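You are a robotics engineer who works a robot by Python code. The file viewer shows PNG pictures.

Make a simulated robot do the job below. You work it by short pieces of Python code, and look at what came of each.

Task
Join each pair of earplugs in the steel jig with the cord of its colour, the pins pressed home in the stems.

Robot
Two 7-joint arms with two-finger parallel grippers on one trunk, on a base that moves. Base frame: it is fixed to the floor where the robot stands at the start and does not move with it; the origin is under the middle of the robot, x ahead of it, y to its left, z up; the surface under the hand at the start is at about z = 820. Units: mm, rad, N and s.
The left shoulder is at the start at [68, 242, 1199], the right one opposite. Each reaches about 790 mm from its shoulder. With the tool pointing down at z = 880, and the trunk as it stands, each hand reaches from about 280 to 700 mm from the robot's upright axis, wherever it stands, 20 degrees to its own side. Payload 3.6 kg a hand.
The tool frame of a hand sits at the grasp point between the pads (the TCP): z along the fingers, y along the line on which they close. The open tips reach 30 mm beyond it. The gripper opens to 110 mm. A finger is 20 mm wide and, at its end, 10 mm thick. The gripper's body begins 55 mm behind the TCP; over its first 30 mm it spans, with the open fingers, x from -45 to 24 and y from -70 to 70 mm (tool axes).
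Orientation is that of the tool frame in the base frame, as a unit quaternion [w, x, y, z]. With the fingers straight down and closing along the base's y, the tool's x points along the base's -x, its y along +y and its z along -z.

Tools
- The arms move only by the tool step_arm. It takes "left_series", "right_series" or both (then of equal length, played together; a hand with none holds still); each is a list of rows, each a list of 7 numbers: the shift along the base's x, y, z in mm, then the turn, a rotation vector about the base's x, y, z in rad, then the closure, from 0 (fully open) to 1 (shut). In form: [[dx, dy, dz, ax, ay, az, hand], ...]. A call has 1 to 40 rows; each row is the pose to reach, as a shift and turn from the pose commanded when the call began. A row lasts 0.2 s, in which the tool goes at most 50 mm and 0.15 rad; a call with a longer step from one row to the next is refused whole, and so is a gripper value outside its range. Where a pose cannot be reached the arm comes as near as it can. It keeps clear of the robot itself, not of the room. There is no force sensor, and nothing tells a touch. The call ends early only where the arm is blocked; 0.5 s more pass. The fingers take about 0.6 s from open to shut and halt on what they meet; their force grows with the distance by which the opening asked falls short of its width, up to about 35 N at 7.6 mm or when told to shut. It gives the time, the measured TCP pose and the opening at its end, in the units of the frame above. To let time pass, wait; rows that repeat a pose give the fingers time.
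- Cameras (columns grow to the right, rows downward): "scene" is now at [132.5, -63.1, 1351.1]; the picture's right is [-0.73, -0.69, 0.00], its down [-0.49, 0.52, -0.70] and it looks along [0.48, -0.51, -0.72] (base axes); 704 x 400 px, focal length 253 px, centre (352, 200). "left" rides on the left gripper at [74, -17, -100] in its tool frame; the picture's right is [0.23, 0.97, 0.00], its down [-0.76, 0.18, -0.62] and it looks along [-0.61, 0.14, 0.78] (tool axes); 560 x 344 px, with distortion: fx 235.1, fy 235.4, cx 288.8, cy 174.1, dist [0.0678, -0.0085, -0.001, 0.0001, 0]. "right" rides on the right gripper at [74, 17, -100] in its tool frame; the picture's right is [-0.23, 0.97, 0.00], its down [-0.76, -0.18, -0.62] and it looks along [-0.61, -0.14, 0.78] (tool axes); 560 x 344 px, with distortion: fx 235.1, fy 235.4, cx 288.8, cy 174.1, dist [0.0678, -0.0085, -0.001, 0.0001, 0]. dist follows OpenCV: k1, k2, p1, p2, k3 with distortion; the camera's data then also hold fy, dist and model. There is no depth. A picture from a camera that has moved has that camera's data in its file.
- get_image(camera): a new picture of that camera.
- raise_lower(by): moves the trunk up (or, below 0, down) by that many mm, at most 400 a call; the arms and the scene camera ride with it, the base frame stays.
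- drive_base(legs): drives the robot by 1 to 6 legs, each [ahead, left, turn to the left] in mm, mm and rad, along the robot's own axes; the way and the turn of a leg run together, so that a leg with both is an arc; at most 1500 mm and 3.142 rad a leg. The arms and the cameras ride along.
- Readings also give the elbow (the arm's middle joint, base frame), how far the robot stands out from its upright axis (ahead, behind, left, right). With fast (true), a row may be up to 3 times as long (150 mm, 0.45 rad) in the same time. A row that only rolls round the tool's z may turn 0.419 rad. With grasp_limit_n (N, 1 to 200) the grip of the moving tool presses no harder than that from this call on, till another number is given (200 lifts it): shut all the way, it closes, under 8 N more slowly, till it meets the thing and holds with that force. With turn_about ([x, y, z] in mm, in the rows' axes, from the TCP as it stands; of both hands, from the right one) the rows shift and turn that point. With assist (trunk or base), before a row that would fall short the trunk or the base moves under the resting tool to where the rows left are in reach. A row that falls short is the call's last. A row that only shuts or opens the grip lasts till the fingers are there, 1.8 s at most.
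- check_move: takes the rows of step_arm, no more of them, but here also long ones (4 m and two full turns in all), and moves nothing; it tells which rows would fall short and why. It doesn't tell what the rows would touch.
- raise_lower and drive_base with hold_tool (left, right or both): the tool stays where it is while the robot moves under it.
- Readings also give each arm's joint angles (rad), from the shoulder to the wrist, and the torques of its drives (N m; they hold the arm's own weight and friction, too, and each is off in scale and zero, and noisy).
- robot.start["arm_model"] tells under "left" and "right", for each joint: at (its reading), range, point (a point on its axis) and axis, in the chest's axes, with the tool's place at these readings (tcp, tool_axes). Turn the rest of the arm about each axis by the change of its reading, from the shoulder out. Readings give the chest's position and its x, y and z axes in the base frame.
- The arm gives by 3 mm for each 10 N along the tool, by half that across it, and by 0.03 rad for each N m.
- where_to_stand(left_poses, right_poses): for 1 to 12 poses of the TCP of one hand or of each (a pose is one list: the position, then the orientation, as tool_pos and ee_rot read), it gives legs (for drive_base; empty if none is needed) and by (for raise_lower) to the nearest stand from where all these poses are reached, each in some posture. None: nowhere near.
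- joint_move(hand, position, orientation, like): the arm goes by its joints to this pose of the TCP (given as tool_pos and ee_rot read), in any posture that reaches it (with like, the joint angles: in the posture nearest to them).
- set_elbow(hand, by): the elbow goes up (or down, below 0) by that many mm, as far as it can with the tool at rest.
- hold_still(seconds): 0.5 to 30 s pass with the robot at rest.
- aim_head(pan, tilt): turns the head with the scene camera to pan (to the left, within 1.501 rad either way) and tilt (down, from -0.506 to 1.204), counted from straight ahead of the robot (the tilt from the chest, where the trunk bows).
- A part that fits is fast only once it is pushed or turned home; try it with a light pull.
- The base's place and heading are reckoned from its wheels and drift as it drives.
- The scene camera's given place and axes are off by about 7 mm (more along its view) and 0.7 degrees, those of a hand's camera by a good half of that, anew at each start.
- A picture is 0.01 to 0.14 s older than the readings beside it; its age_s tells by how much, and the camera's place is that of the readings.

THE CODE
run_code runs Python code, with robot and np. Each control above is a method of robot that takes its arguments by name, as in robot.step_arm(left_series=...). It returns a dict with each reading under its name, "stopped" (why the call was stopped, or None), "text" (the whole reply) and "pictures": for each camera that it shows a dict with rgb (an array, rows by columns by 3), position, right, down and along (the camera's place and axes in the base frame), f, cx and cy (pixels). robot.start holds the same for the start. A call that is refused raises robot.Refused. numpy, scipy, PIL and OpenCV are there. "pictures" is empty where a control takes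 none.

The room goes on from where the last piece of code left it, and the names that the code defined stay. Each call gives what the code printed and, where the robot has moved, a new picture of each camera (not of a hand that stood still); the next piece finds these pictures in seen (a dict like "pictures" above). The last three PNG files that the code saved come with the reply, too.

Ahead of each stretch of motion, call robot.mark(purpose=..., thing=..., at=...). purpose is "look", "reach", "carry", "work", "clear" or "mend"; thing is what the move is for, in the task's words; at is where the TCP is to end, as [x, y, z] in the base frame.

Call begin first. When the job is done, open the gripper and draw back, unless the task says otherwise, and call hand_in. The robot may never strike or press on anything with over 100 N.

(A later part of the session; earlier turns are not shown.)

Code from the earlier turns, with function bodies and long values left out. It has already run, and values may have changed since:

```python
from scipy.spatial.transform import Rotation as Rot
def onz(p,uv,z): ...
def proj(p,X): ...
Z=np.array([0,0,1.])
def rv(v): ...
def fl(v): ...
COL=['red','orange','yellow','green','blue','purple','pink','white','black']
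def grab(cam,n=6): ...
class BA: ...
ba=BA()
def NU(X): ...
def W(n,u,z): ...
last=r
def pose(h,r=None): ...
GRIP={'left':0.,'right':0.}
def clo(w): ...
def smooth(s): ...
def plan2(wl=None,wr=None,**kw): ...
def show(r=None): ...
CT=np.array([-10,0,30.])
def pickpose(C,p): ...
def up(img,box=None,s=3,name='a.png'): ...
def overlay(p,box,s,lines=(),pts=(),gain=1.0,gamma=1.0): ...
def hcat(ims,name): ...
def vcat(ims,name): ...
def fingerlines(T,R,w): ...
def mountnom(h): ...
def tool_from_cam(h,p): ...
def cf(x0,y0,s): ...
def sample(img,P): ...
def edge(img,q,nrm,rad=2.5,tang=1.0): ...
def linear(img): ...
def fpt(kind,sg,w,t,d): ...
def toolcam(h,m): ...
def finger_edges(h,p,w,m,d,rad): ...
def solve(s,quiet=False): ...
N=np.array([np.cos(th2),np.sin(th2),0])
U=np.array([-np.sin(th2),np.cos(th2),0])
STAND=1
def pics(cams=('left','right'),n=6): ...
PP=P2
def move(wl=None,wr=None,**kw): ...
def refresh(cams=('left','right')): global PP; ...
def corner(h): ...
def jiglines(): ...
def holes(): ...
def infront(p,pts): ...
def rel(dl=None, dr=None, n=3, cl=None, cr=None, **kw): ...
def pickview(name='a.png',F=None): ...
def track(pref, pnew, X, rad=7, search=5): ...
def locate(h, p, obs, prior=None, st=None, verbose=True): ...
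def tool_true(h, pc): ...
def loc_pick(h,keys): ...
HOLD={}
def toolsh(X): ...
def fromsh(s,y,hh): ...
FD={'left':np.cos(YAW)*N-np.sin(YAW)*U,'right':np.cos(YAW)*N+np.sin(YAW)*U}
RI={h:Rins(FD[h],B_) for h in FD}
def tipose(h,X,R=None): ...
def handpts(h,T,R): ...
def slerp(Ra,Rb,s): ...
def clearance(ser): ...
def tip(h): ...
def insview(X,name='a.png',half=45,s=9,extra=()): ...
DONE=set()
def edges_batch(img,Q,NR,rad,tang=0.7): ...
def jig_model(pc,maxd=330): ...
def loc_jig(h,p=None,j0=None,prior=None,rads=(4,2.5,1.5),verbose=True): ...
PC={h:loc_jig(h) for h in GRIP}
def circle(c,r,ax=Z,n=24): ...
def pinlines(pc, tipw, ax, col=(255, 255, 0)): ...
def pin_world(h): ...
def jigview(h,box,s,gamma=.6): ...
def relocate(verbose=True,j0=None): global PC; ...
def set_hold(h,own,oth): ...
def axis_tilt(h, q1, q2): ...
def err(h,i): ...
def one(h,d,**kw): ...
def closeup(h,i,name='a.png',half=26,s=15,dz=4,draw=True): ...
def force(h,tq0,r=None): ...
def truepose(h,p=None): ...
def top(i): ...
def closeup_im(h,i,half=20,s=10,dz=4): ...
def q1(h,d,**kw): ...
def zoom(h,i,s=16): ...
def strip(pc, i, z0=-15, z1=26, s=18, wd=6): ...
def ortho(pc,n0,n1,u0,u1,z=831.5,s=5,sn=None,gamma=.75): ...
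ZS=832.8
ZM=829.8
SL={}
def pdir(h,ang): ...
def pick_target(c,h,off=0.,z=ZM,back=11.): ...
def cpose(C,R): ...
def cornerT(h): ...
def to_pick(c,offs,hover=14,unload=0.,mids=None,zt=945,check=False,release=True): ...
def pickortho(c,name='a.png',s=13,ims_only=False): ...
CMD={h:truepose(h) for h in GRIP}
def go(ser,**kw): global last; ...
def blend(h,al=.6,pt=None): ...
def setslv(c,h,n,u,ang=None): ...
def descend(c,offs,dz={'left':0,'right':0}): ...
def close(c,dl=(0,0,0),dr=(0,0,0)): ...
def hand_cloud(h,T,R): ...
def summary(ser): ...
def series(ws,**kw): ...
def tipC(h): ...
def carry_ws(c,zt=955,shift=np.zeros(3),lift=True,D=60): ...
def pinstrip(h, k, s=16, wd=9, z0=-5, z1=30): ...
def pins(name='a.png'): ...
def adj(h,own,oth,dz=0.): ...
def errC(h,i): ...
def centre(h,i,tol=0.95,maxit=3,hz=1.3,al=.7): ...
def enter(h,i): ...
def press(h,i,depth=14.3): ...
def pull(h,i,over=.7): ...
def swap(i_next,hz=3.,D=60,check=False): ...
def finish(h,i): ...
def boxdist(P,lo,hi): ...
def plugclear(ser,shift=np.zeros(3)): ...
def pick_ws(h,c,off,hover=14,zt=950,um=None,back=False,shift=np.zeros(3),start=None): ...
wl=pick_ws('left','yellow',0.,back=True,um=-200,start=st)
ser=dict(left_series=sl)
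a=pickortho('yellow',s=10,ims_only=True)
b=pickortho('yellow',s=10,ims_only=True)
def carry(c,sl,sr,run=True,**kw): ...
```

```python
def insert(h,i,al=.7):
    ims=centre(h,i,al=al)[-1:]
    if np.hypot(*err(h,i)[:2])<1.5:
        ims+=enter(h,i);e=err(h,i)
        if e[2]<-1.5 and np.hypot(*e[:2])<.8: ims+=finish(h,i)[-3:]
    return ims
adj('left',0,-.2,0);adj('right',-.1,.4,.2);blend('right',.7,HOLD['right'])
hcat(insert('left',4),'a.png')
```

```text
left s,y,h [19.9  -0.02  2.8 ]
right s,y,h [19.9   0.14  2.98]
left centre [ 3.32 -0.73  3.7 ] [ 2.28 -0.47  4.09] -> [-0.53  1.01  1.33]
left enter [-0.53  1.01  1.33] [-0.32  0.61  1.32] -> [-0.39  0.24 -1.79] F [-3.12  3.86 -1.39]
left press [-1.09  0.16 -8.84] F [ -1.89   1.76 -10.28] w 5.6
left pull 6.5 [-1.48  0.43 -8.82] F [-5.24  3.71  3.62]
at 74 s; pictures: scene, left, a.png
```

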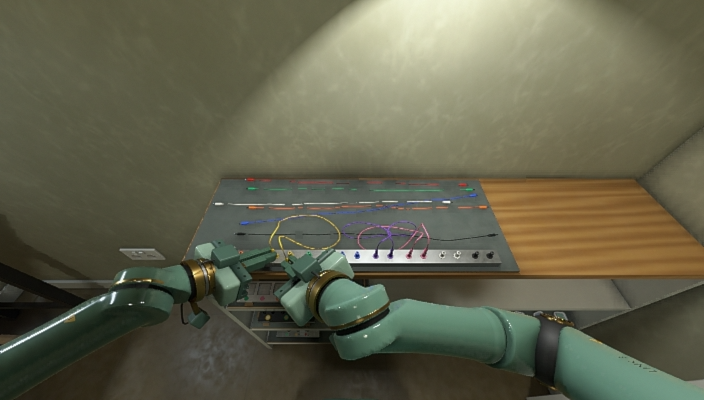

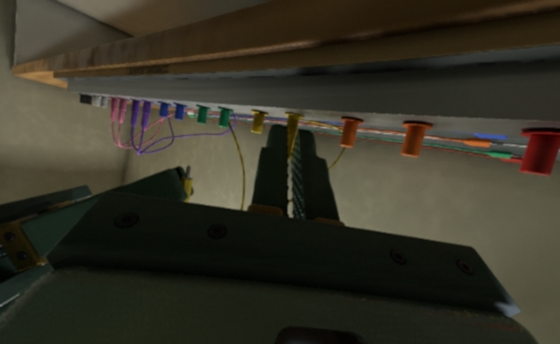

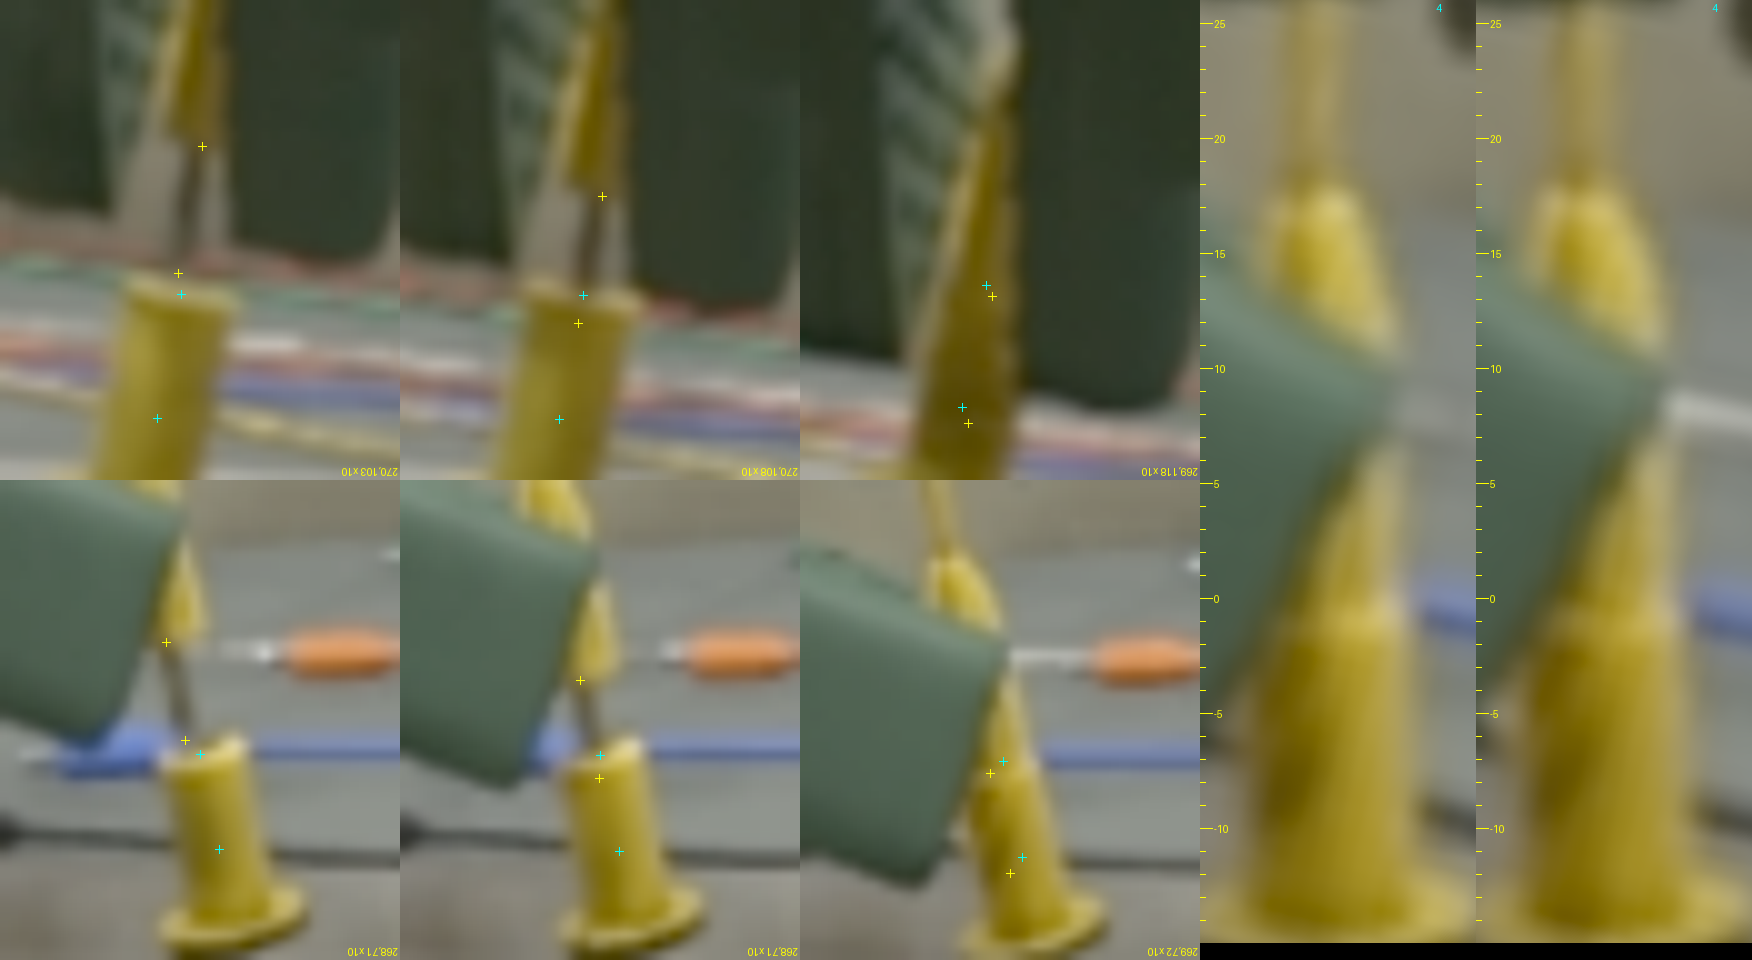

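```python
pull.__defaults__=(.3,)
if swap(5):
    ims=insert('right',5,al=.6);hcat(ims,'a.png');hcat([strip(PC['right'],4,s=23),strip(PC['left'],4,s=23)],'b.png')
pc=ba.corr('scene',STAND,grab('scene'));hcat([ortho(pc,480,760,-730,30,z=ZS,s=2.2)],'c.png')
```

```text
right centre [-2.05 -0.17  2.43] [-1.23 -0.1   2.66] -> [-0.05 -0.21  0.63]
right enter [-0.05 -0.21  0.63] [-0.03 -0.12  0.9 ] -> [-0.16 -0.13 -1.52] F [ 0.31  1.68 -3.56]
right press [-0.42 -0.08 -8.69] F [ -0.68   0.72 -12.01] w 5.2
right pull 6.2 [-0.58 -0.23 -8.59] F [-0.63  0.84  0.24]
at 80 s; pictures: scene, right, left, a.png, b.png, c.png
```

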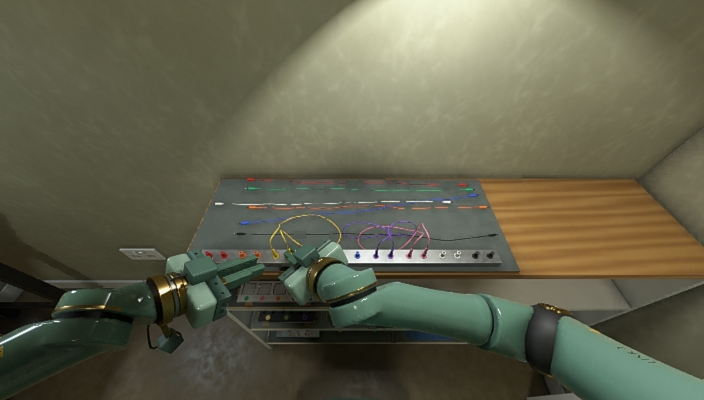

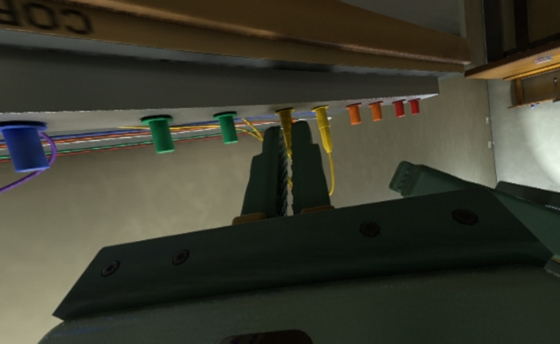

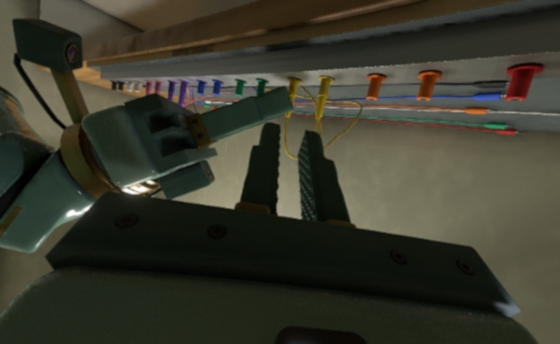

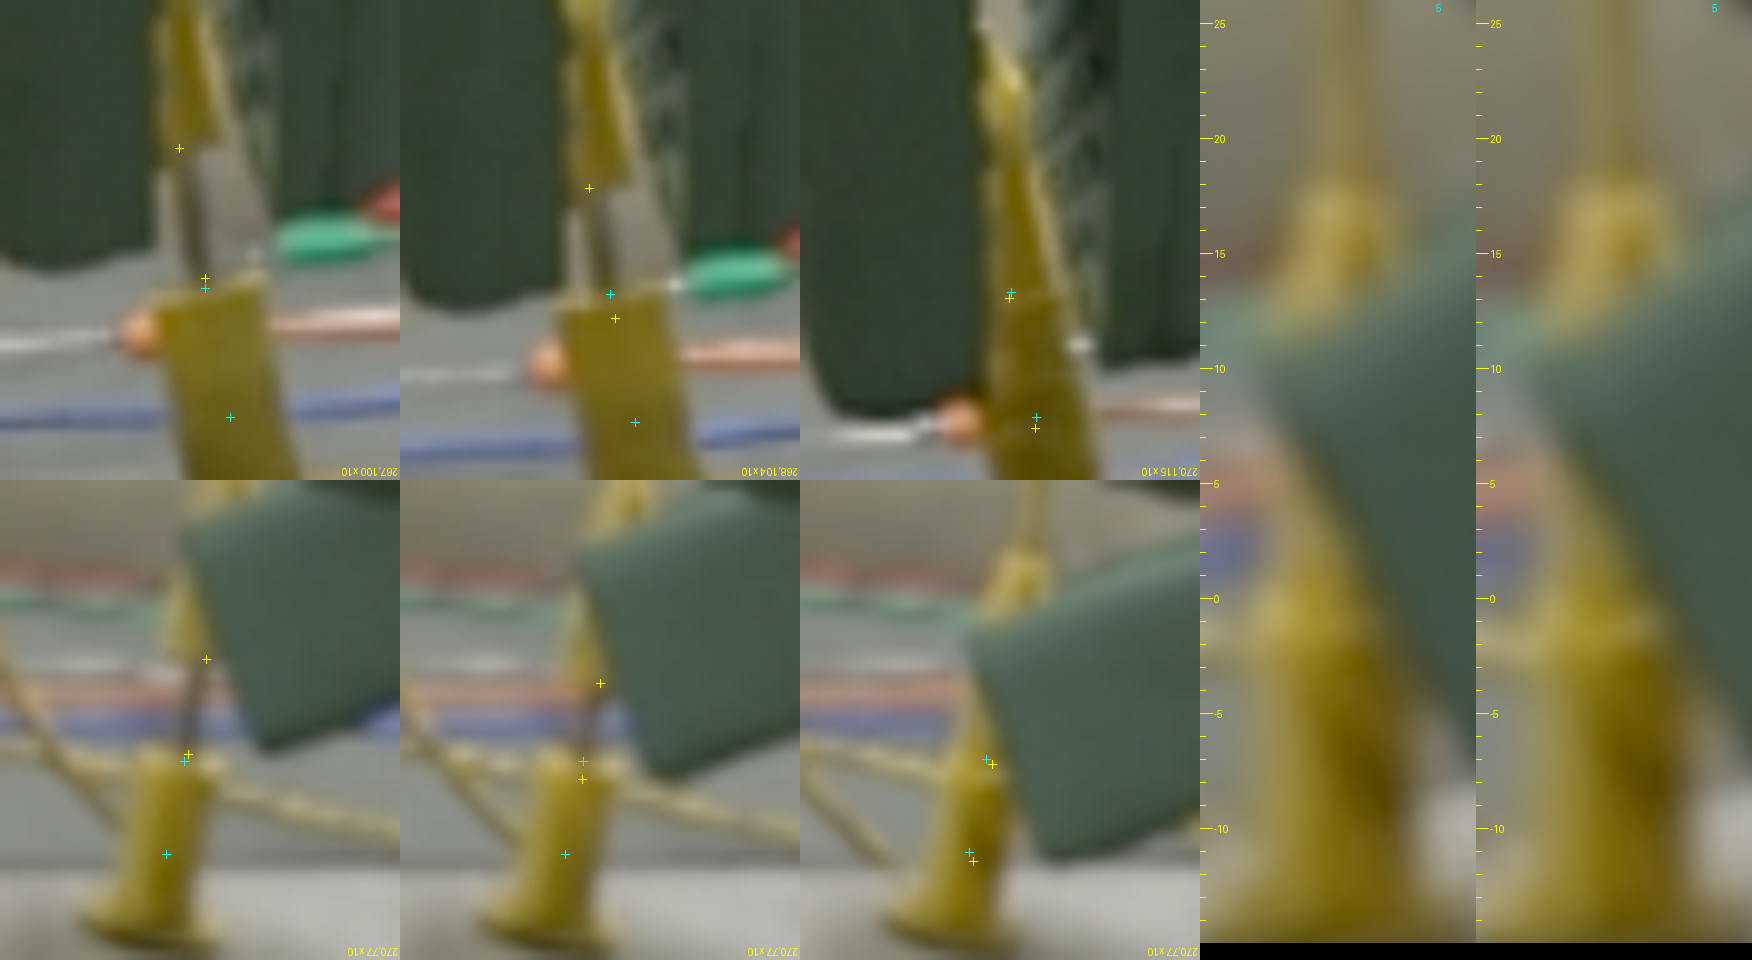

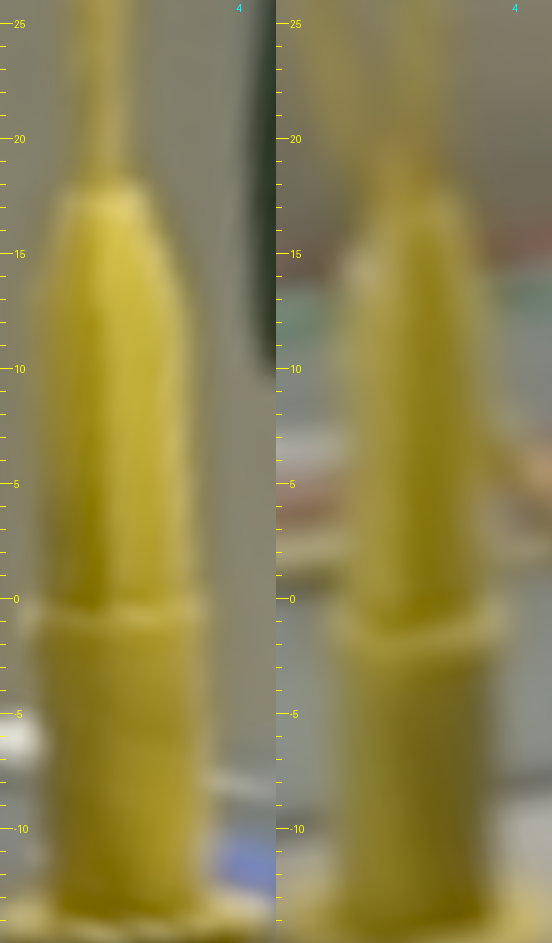

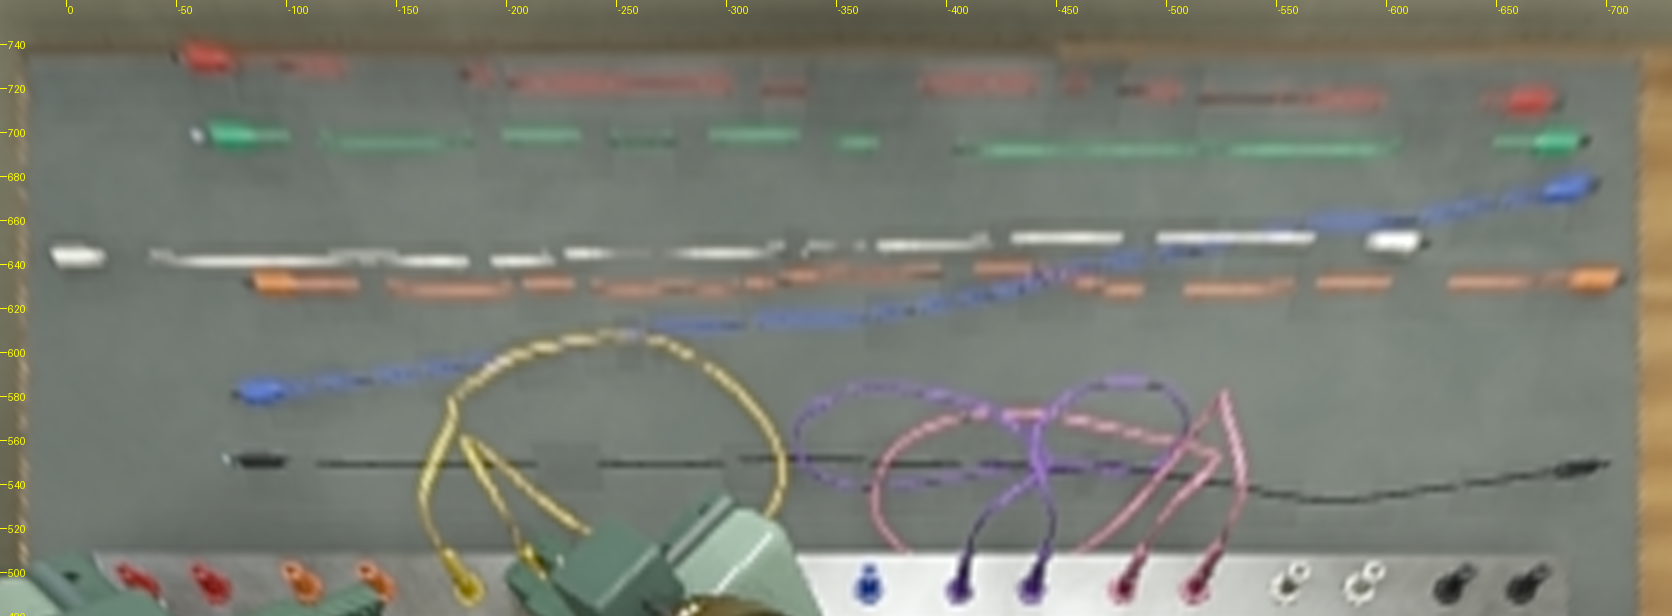

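```python
DONE.add(5)
print('wheel',NU(onz(ba.cam('R2'),(388,163),70)),NU(onz(ba.cam('L2'),(184,172),70)),'base',NU(np.r_[last['robot x, y, heading'][:2],0]))
def emul(seq,shift):
    # seq: {hand: [(T,R),...]} world poses, as if the base stood `shift` away from here
    ser={}
    for h in seq:
        T0,R0_=CMD[h];ser[h+'_series']=[fl([*(T-shift-T0),*Rot.from_matrix(R@R0_.T).as_rotvec(),.9]) for T,R in seq[h]]
    return robot.check_move(**ser)['text']
def ins_seq(c):
    i=2*COL.index(c);lw=tipose('left',top(i+1)-FD['left']*60+Z*29);rw=tipose('right',top(i)-FD['right']*60+Z*29)
    hi=lambda h,dn:tipose(h,top(i)+Z*85+N*dn+(U*30 if h=='left' else -U*80))
    return {'left':[hi('left',40),tipose('left',top(i)+Z*30),tipose('left',top(i)-Z*14),lw,lw],'right':[hi('right',35),rw,rw,tipose('right',top(i+1)+Z*5),tipose('right',top(i+1)-Z*14)]}
def pick_seq(c): return {h:[cpose(*pick_target(c,h,0,z)) for z in(930,ZM)] for h in GRIP}
for du in(-110,-130,-150):
    print(du,'ins',emul(ins_seq('black'),U*du)[:400]);print(du,'pick',emul(pick_seq('black'),U*du)[:400])
```

```text
wheel [ 237.78 -503.79   70.  ] [ 236.58 -196.53   70.  ] base [  64.97 -348.42    0.  ]
-110 ins every row is in reach
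-110 pick every row is in reach
-130 ins every row is in reach
-130 pick every row is in reach
-150 ins every row is in reach
-150 pick every row is in reach
at 80 s; pictures: scene
```

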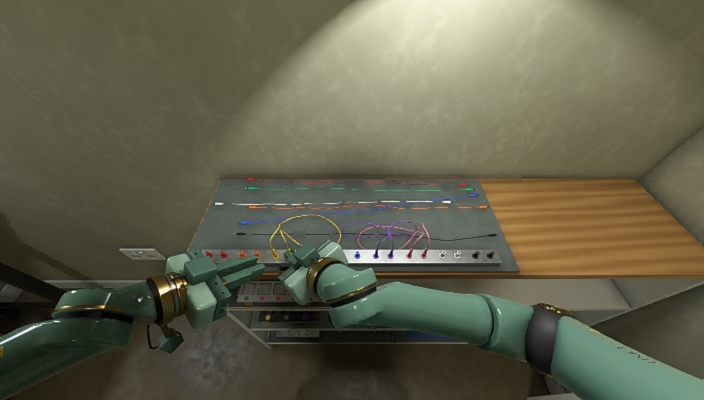

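```python
def drive(dn,du,**kw):
    global last,STAND
    hd=last['robot x, y, heading'][2];d=rv([0,0,-hd])@(dn*N+du*U);c0={h:truepose(h) for h in GRIP}
    r=robot.drive_base(legs=[fl([d[0],d[1],0])],**kw);last=r
    if r['stopped']: print('STOPPED',r['stopped'])
    ba.x[('stand',STAND+1)]=ba.x.get(('stand',STAND),np.zeros(3)).copy();STAND+=1;refresh()
    for h in GRIP:
        T,R=truepose(h);print(h,'rode',NU(T-c0[h][0]));CMD[h]=(T,R)
    print('base',NU(np.r_[r['robot x, y, heading'][:2],0]),r['robot x, y, heading'][2],r['stands out'],'t',r['time'])
def high_ws(h,c,off,shift,zt=950,back=False,um=None,roll=None):
    T0,R0_=CMD[h];C0=NU(T0+R0_@CT);Cg,Rg=pick_target(c,h,off,zt-10);Cg=Cg-shift;g=NU(Cg);w=[]
    if back: w.append((*cpose(W(*C0)-FD[h]*42+Z*5,R0_),clo(14)))
    um=um if um is not None else C0[1]+(g[1]-C0[1])*.6
    w.append((*cpose(W(452,um,zt-10),slerp(R0_,Rg,.5)),clo(14)));w.append((*cpose(Cg,Rg),clo(14)));return w
def release_and(ws,thing,run=True):
    g0=dict(GRIP);GRIP.update(left=clo(14),right=clo(14));ser=series(ws);GRIP.update(g0)
    ser={k:[fl([0,0,0,0,0,0,clo(14)])]+v for k,v in ser.items()}
    tx=robot.check_move(**ser)['text'];print(tx);summary(ser);plugclear(ser)
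    if run and tx.startswith('every'):
        robot.mark(purpose='reach',thing=thing,at=fl(ws['left'][-1][0]));go(ser);refresh();return True
def sink(c,offs,hover=14):
    ws={h:[(*cpose(*pick_target(c,h,offs[h],ZM+z)),clo(14)) for z in(hover+25,hover)] for h in GRIP}
    ser=series(ws,vmax=30);tx=robot.check_move(**ser)['text'];print(tx);plugclear(ser)
    if tx.startswith('every'):
        robot.mark(purpose='reach',thing=c+' cord, both sleeves',at=fl(ws['left'][-1][0]));go(ser);refresh();show();pickortho(c)
setslv('black','left',549.5,-80.);setslv('black','right',546.5,-694.,ang=8)
sh=U*-130;OFF={'left':0,'right':0}
print(NU(pdir('right',SL['black','right']['ang'])))
ws={h:high_ws(h,'black',0,sh,back=h=='right') for h in GRIP}
if release_and(ws,'black cord, both sleeves'):
    drive(0,-130);sink('black',OFF)
```

```text
[ 0.14 -0.99  0.  ]
every row is in reach
rows 20 hand gap 47
left max n 604.0 tips [(438, -177, 904), (435, -159, 909), (433, -122, 921), (435, -87, 930), (441, -57, 936), (452, -34, 938), (468, -11, 939), (491, 11, 941), (519, 32, 943), (545, 46, 945)] body min z over jig 994.0
right max n 596.0 tips [(482, -222, 866), (455, -246, 870), (445, -290, 883), (441, -336, 905), (443, -383, 927), (449, -427, 938), (462, -466, 939), (483, -502, 940), (513, -534, 943), (542, -558, 945)] body min z over jig 891.0
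near plugs {'left': {}, 'right': {5: (-1.0, 0), 6: (5.7, 1)}}
left rode [  -1.26 -128.18   -0.13]
right rode [   0.12 -126.53   -0.34]
base [  63.08 -479.19    0.  ] -0.275 [538.0, 288.0, 547.0, 423.0] t 86.0
every row is in reach
near plugs {'left': {}, 'right': {}}
left [550.13 -94.9  874.6 ] w 14.3 q [1.089, 0.859, -1.229, 1.663, 1.625, -2.344, 0.019] elb [ 325.29  -16.59 1076.3 ]
right [ 544.24 -676.68  875.8 ] w 14.3 q [1.379, 0.452, -1.651, 1.641, 1.899, -2.388, 0.408] elb [ 409.91 -832.07 1100.5 ]
t 87.6 base [-67.3, -478.1, -0.275] chest [-17.2, -491.9, 1200.4]
left corner [549.74 -88.14 842.47] sleeve {'n': 549.5, 'u': -80.0, 'ang': 0.0}
right corner [ 544.91 -682.75  843.6 ] sleeve {'n': 546.5, 'u': -694.0, 'ang': np.float64(0.14)}
at 88 s; pictures: scene, right, left, a.png
```

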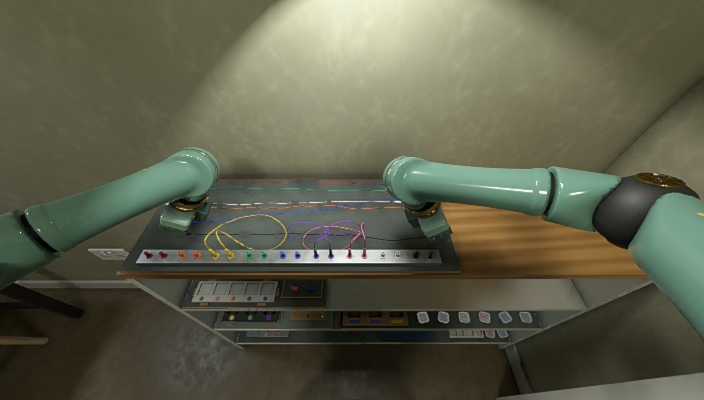

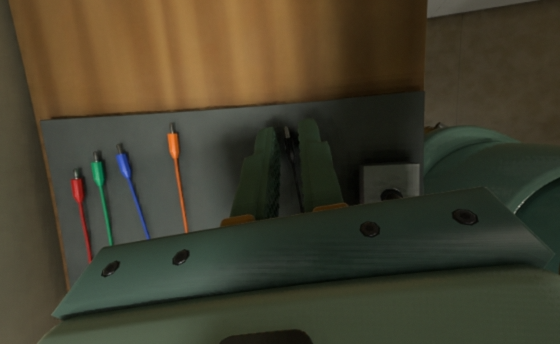

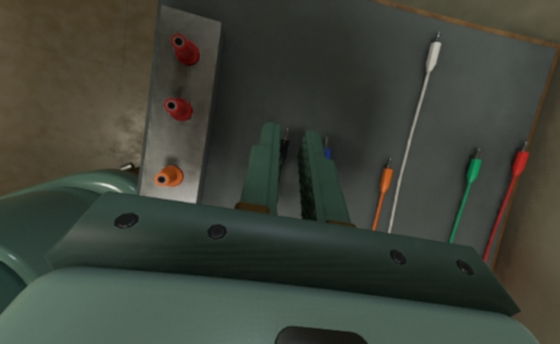

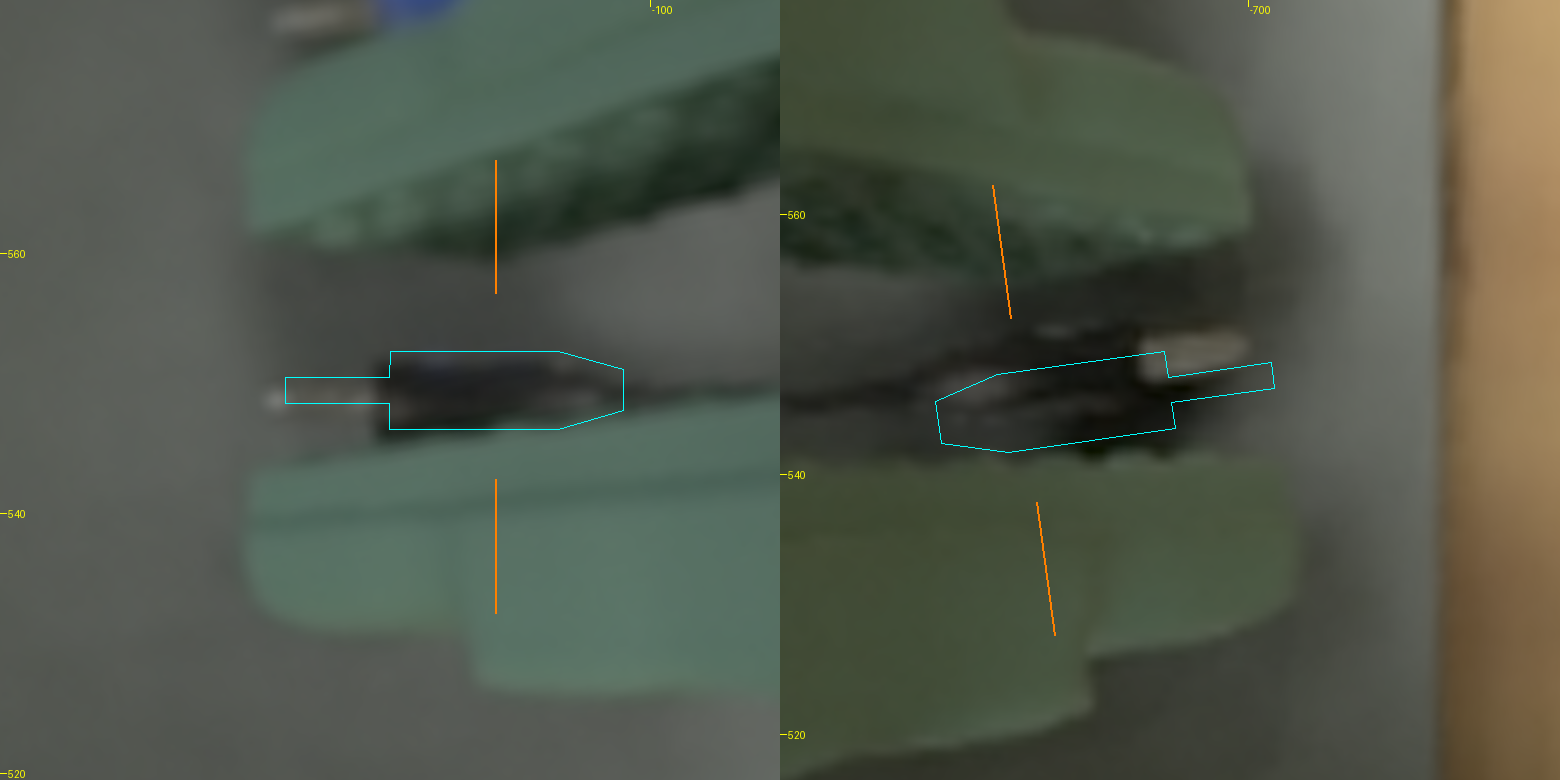

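```python
def grasp(c,offs=None,auto=True):
    offs=offs or {'left':0,'right':0}
    for h in GRIP: blend(h,.7)
    descend(c,offs);a=pickortho(c,s=10,ims_only=True);ims=[hcat(a,'a.png')]
    if auto and all(abs(NU(cornerT(h))[2]-ZM)<1.8 for h in GRIP):
        close(c);ims.append(hcat(pickortho(c,s=10,ims_only=True),'a.png'))
    vcat(ims,'a.png')
setslv('black','left',548.8,-78.8);setslv('black','right',548.9,-691.8)
grasp('black')
```

```text
left corner [547.93 -90.69 830.55] sleeve {'n': 548.8, 'u': -78.8, 'ang': 0.0}
right corner [ 547.04 -681.07  829.4 ] sleeve {'n': 548.9, 'u': -691.8, 'ang': np.float64(0.14)}
widths 5.3 5.4
left corner [547.84 -90.64 830.94] sleeve {'n': 548.8, 'u': -78.8, 'ang': 0.0}
right corner [ 547.19 -681.52  829.4 ] sleeve {'n': 548.9, 'u': -691.8, 'ang': np.float64(0.14)}
at 90 s; pictures: scene, right, left, a.png
```

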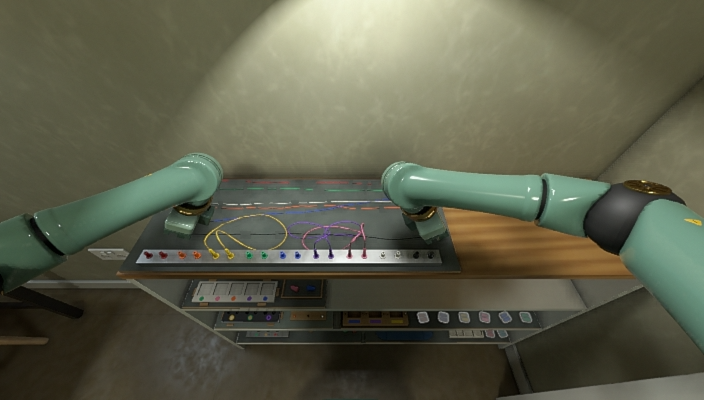

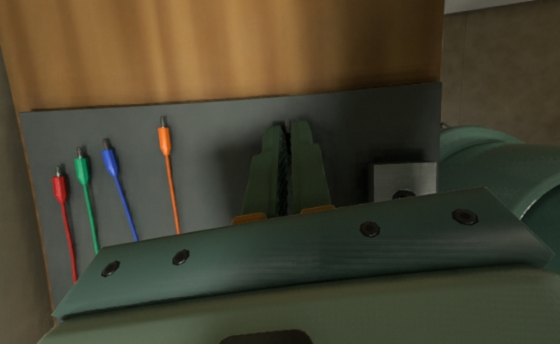

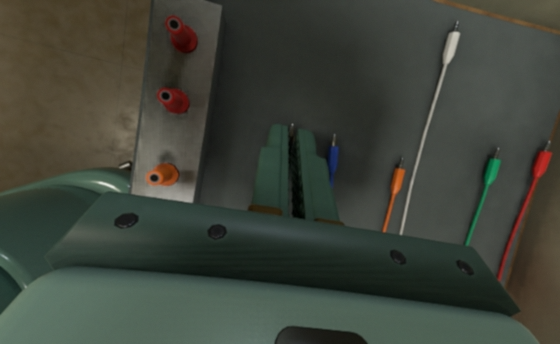

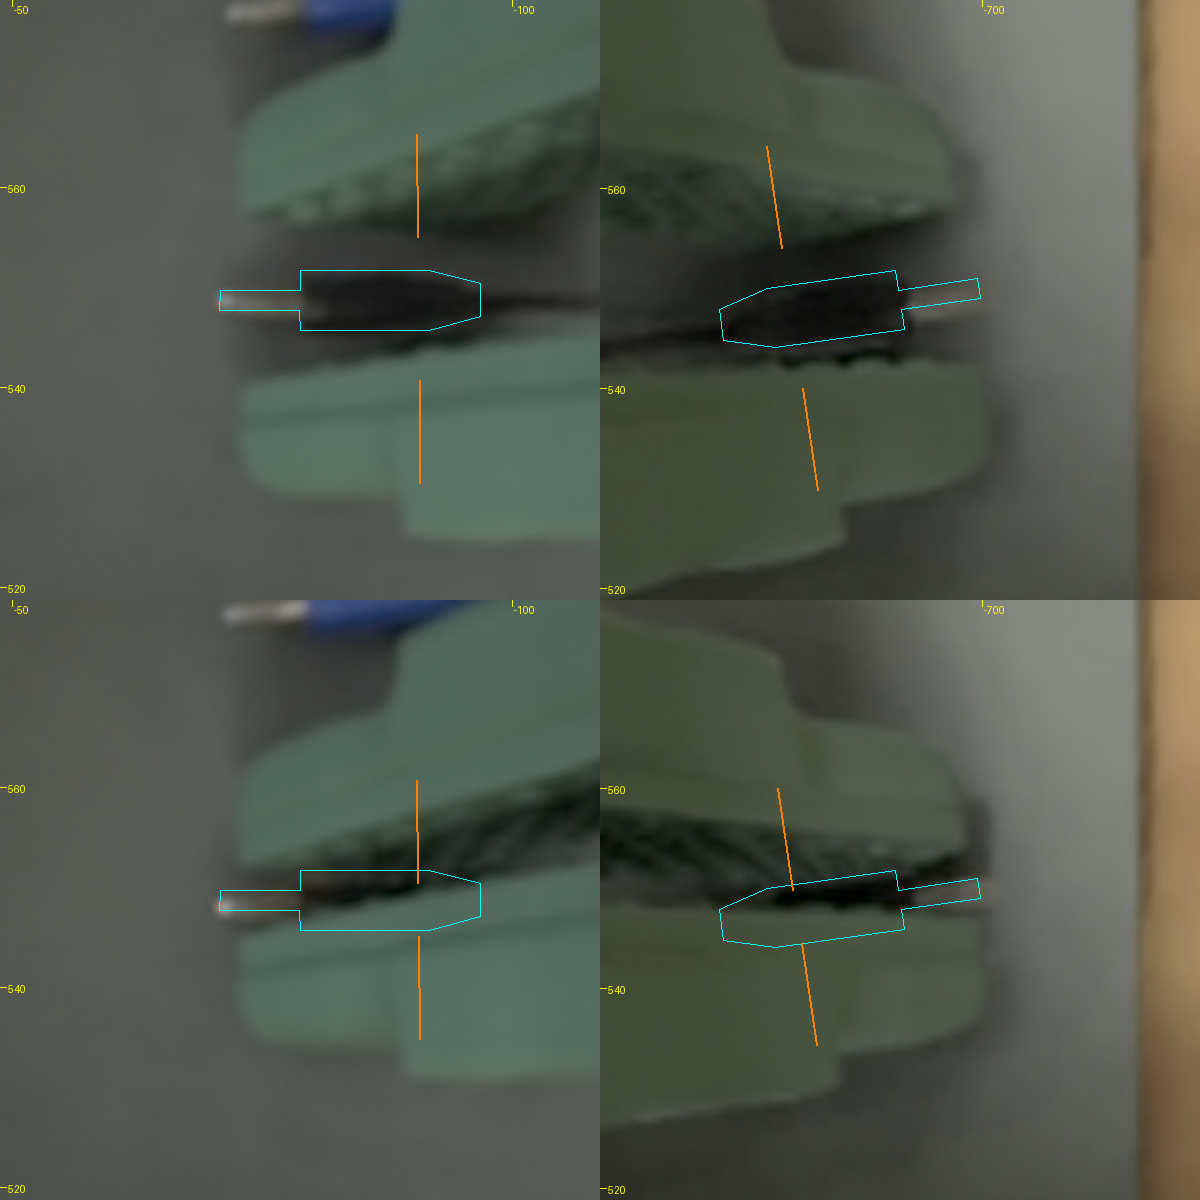

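```python
def carry_ws(c,zt=955,shift=np.zeros(3),lift=True,D=60):
    i=2*COL.index(c);g={'left':top(i)+Z*6-shift,'right':top(i)-FD['right']*D+Z*29-shift};ws={}
    for h,sg in(('left',-1),('right',1)):
        t=NU(tipC(h));R0_=CMD[h][1];e=NU(g[h]);nb=e[0]+(40 if h=='left' else 75);pts=[]
        uu=lambda s:t[1]+(e[1]-t[1])*s;nn=lambda s:t[0]+(nb-t[0])*s
        if lift: pts+=[(0,W(t[0],t[1]+sg*5,860)),(.15,W(nn(.1),uu(.1)+sg*12,zt-25))]
        pts+=[(.6,W(nn(.6),uu(.5)-sg*20,zt)),(.95,W(nb,e[1]-sg*32,zt-5)),(1,W(e[0]+(3 if h=='left' else 27),e[1]-sg*(0 if h=='left' else 14),e[2]+26)),(1,g[h])]
        ws[h]=[(*tipose(h,X,slerp(R0_,RI[h],s)),1.) for s,X in pts]
    return ws
def coarse(h,rng=9):
    p=PP[h];img=np.sqrt(np.clip(p['rgb'],0,255)*255).astype(np.float32);pc=ba.corr(h,STAND,p);X,TG,ID,SD=jig_model(pc);k=(ID>=0)&(ID<100);X,SD=X[k],SD[k];best=(-1,None)
    for dn in np.arange(-rng,rng+.1,.75):
        for du in np.arange(-rng,rng+.1,.75):
            d=W(dn,du,0);a=sample(img,proj(pc,X-d+SD*.6));b=sample(img,proj(pc,X-d-SD*.6));sc_=np.minimum(np.linalg.norm(a-b,axis=1),40).mean()
            if sc_>best[0]: best=(sc_,d)
    return np.r_[best[1],0,0,0]
def restand():
    js={h:loc_jig(h,j0=coarse(h),prior=np.array([5,5,.7,2.5,2.5,6]),rads=(3,2.5,1.5))['j'] for h in GRIP}
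    d=np.mean([js[h][:3] for h in js],0);a=np.mean([js[h][5] for h in js])*.5;c=np.mean([PP[h]['position'] for h in js],0);c0=np.array([370,-460,0.])
    dd=d-np.cross([0,0,a/1000],c-c0);ba.x[('stand',STAND)]=ba.x[('stand',STAND)]+[dd[0],dd[1],a];print('stand',ba.x[('stand',STAND)])
    for h in GRIP: CMD[h]=(CMD[h][0]+[d[0],d[1],0],CMD[h][1])
    relocate()
FRESH=[True]
def carry(c,sl=None,sr=None,run=True,**kw):
    if sl: HOLD['left']=fromsh(sl,0,2.6);HOLD['right']=fromsh(sr,0,2.6)
    ws=carry_ws(c,**kw);ser=series(ws);tx=robot.check_move(**ser)['text'];print(tx);summary(ser);plugclear(ser)
    if run and tx.startswith('every'):
        robot.mark(purpose='carry',thing=c+' cord',at=fl(ws['left'][-1][0]))
        go(ser);refresh();show()
        if FRESH[0]: restand();FRESH[0]=False
        else: relocate()
        pins()
for h in GRIP: print(blend(h,.4))
carry('black',20.0,19.2)
```

```text
[-0.96 -0.84  1.14]
[-0.18 -0.62 -0.4 ]
every row is in reach
rows 23 hand gap 40
left max n 603.0 tips [(548, -83, 845), (548, -107, 899), (546, -157, 938), (543, -206, 951), (539, -258, 960), (535, -314, 965), (534, -380, 967), (536, -461, 967), (535, -538, 965), (521, -589, 961), (485, -618, 910), (482, -618, 881)] body min z over jig 893.0
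right max n 599.0 tips [(549, -688, 844), (548, -680, 897), (546, -674, 938), (543, -677, 949), (539, -687, 957), (533, -695, 963), (528, -697, 966), (525, -695, 966), (521, -695, 964), (509, -695, 957), (457, -674, 921), (439, -664, 903)] body min z over jig 892.0
near plugs {'left': {}, 'right': {}}
left [ 464.66 -600.49  896.8 ] w 5.4 q [0.637, 0.176, -1.26, 1.95, 0.305, -1.255, 1.038] elb [ 290.76 -209.97  927.9 ]
right [ 421.42 -680.99  918.9 ] w 5.5 q [0.185, 1.368, -0.792, 2.445, 0.278, -0.44, 0.908] elb [  153.78 -1019.73  1115.7 ]
t 94.8 base [-67.3, -478.2, -0.275] chest [-17.5, -492.1, 1200.7]
left jit [ 0.82 -1.66 -0.64] [ 1.83  0.97 -2.95] [ 0.03 -0.13] med 0.14 75 {14: 0.13, 15: -0.51, 16: -0.07, 17: 0.02}
right jit [-0.06 -2.05  0.01] [1.15 0.14 1.23] [ 0.06 -0.46] med 0.16 92 {12: -0.06, 13: 0.21, 14: 0.07, 15: -0.28, 16: 0.08, 17: 0.02}
stand [-0.02 -1.98 -0.43]
left jit [ 0.29  0.04 -0.62] [ 2.18  0.95 -1.38] [ 0.04 -0.14] med 0.15 75 {14: 0.12, 15: -0.46, 16: -0.07, 17: -0.0}
right jit [-0.37 -0.18  0.02] [1.16 0.26 1.61] [ 0.06 -0.45] med 0.15 92 {12: -0.05, 13: 0.21, 14: 0.07, 15: -0.28, 16: 0.07, 17: 0.02}
left s,y,h [20.   0.   2.6] tip [ 483.08 -621.6   869.8 ]
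right s,y,h [19.2  0.   2.6] tip [ 441.2  -662.93  892.18]
at 95 s; pictures: scene, right, left, a.png
```

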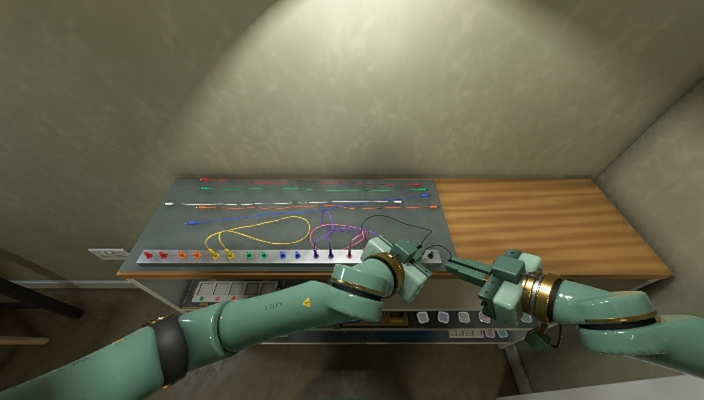

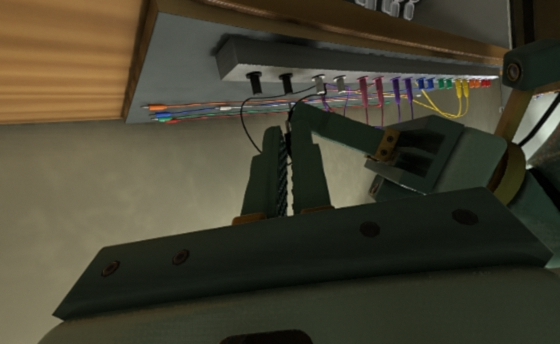

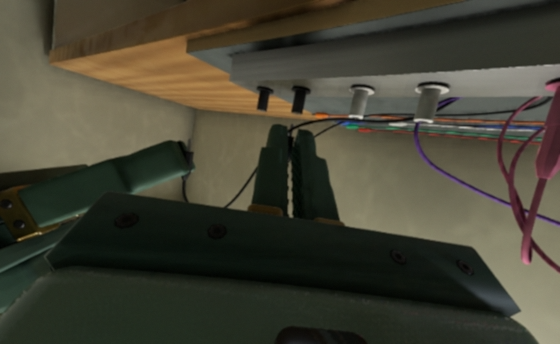

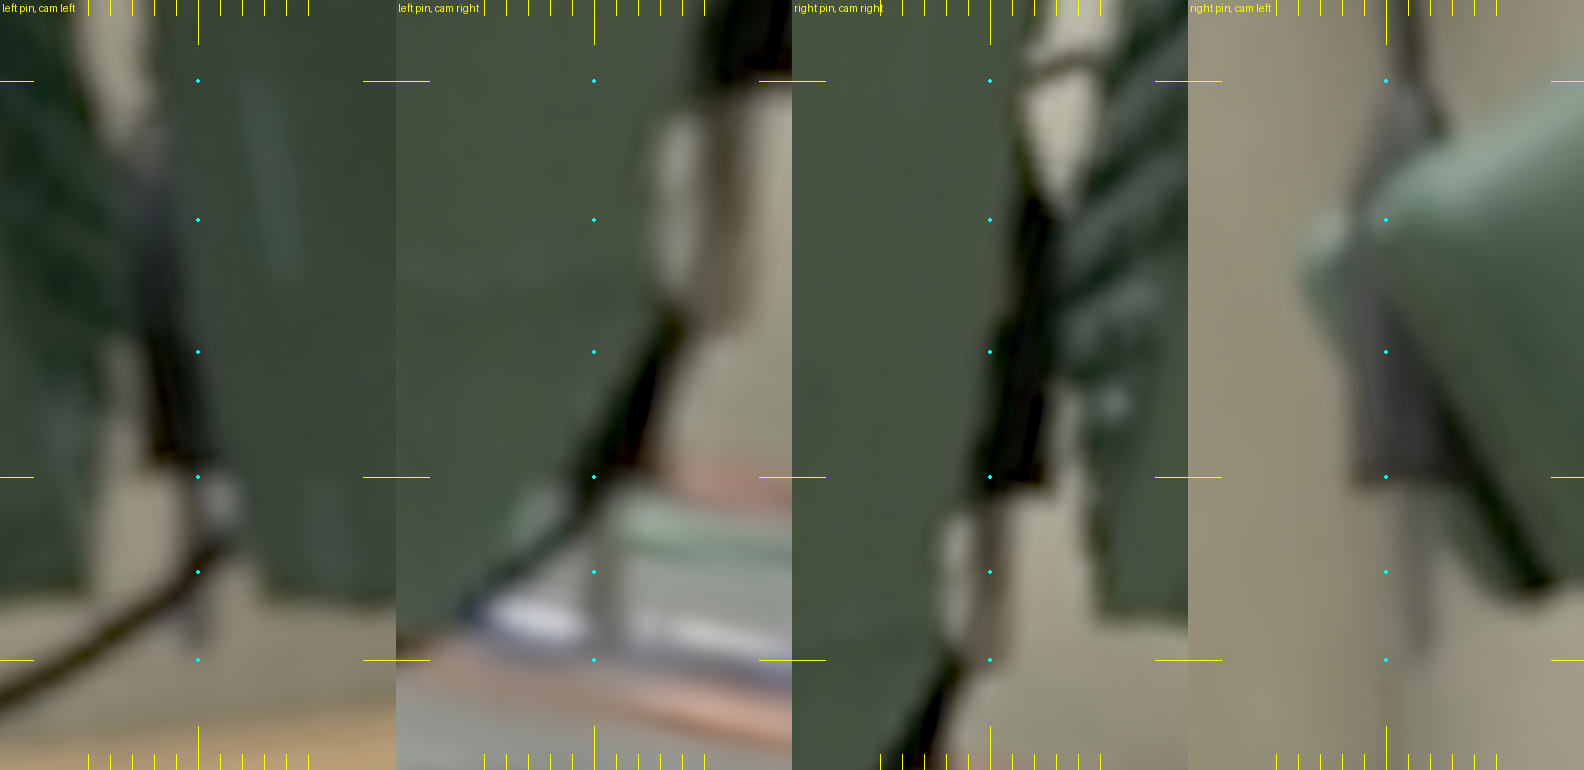

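```python
adj('left',-.1,.45,.2);adj('right',0,1.2,-.7);blend('right',.7,HOLD['right'])
hcat(insert('left',16),'a.png')
```

```text
left s,y,h [19.8   0.16  2.14]
right s,y,h [19.9   0.13  3.81]
left centre [-0.12 -1.77  7.  ] [ 0.16 -1.86  6.76] -> [-0.62 -0.    1.51]
left enter [-0.62 -0.    1.51] [-0.37 -0.    1.43] -> [ 0.2  -0.84 -3.31] F [ 0.65 -1.78 -4.51]
at 96 s; pictures: scene, left, a.png
```

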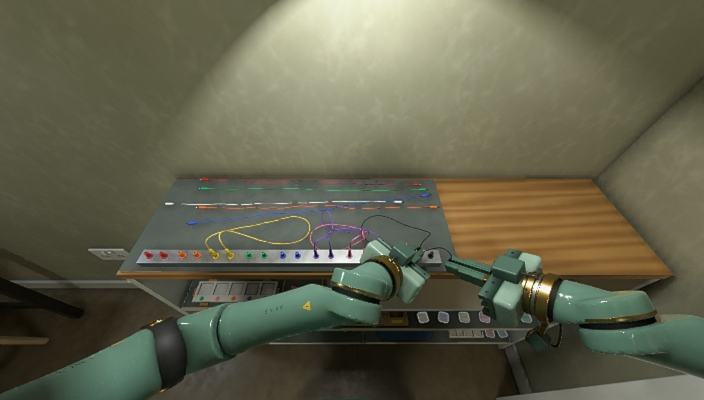

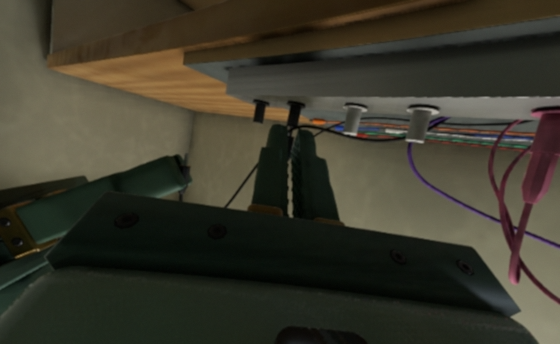

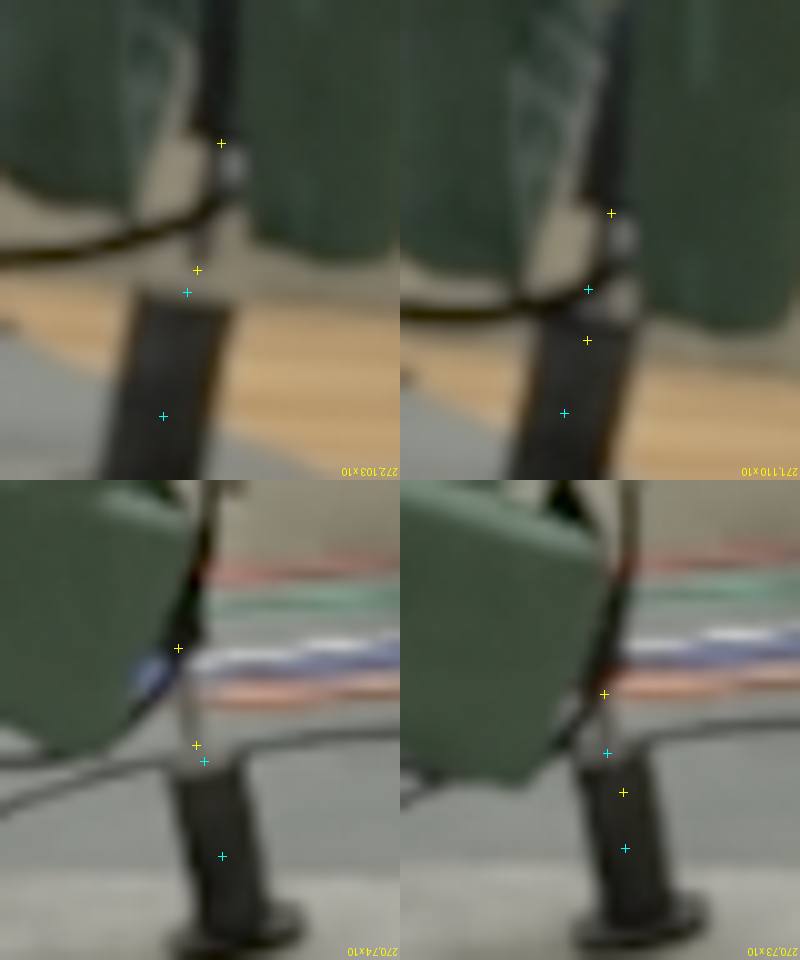

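```python
PP.update(pics(n=14));relocate()
hcat([strip(PC['left'],16,s=26,z1=16,wd=7),strip(PC['right'],16,s=26,z1=16,wd=7),overlay(PC['left'],(200,70,560,190),2.6,pts=[(e,(0,255,255)) for e in PC['left']['E']],gamma=.7)],'a.png');print(err('left',16))
```

```text
left jit [-0.63 -0.34 -0.73] [ 0.23  0.94 -0.24] [ 0.3  -0.04] med 0.23 42 {14: -0.04, 15: -0.08, 17: -0.21}
right jit [-0.51 -0.09  0.17] [2.43 0.16 0.73] [ 0.04 -0.22] med 0.16 92 {12: -0.08, 13: 0.24, 14: -0.13, 15: -0.36, 16: 0.3, 17: -0.05}
[ 0.2  -0.84 -3.32]
at 96 s; pictures: a.png
```

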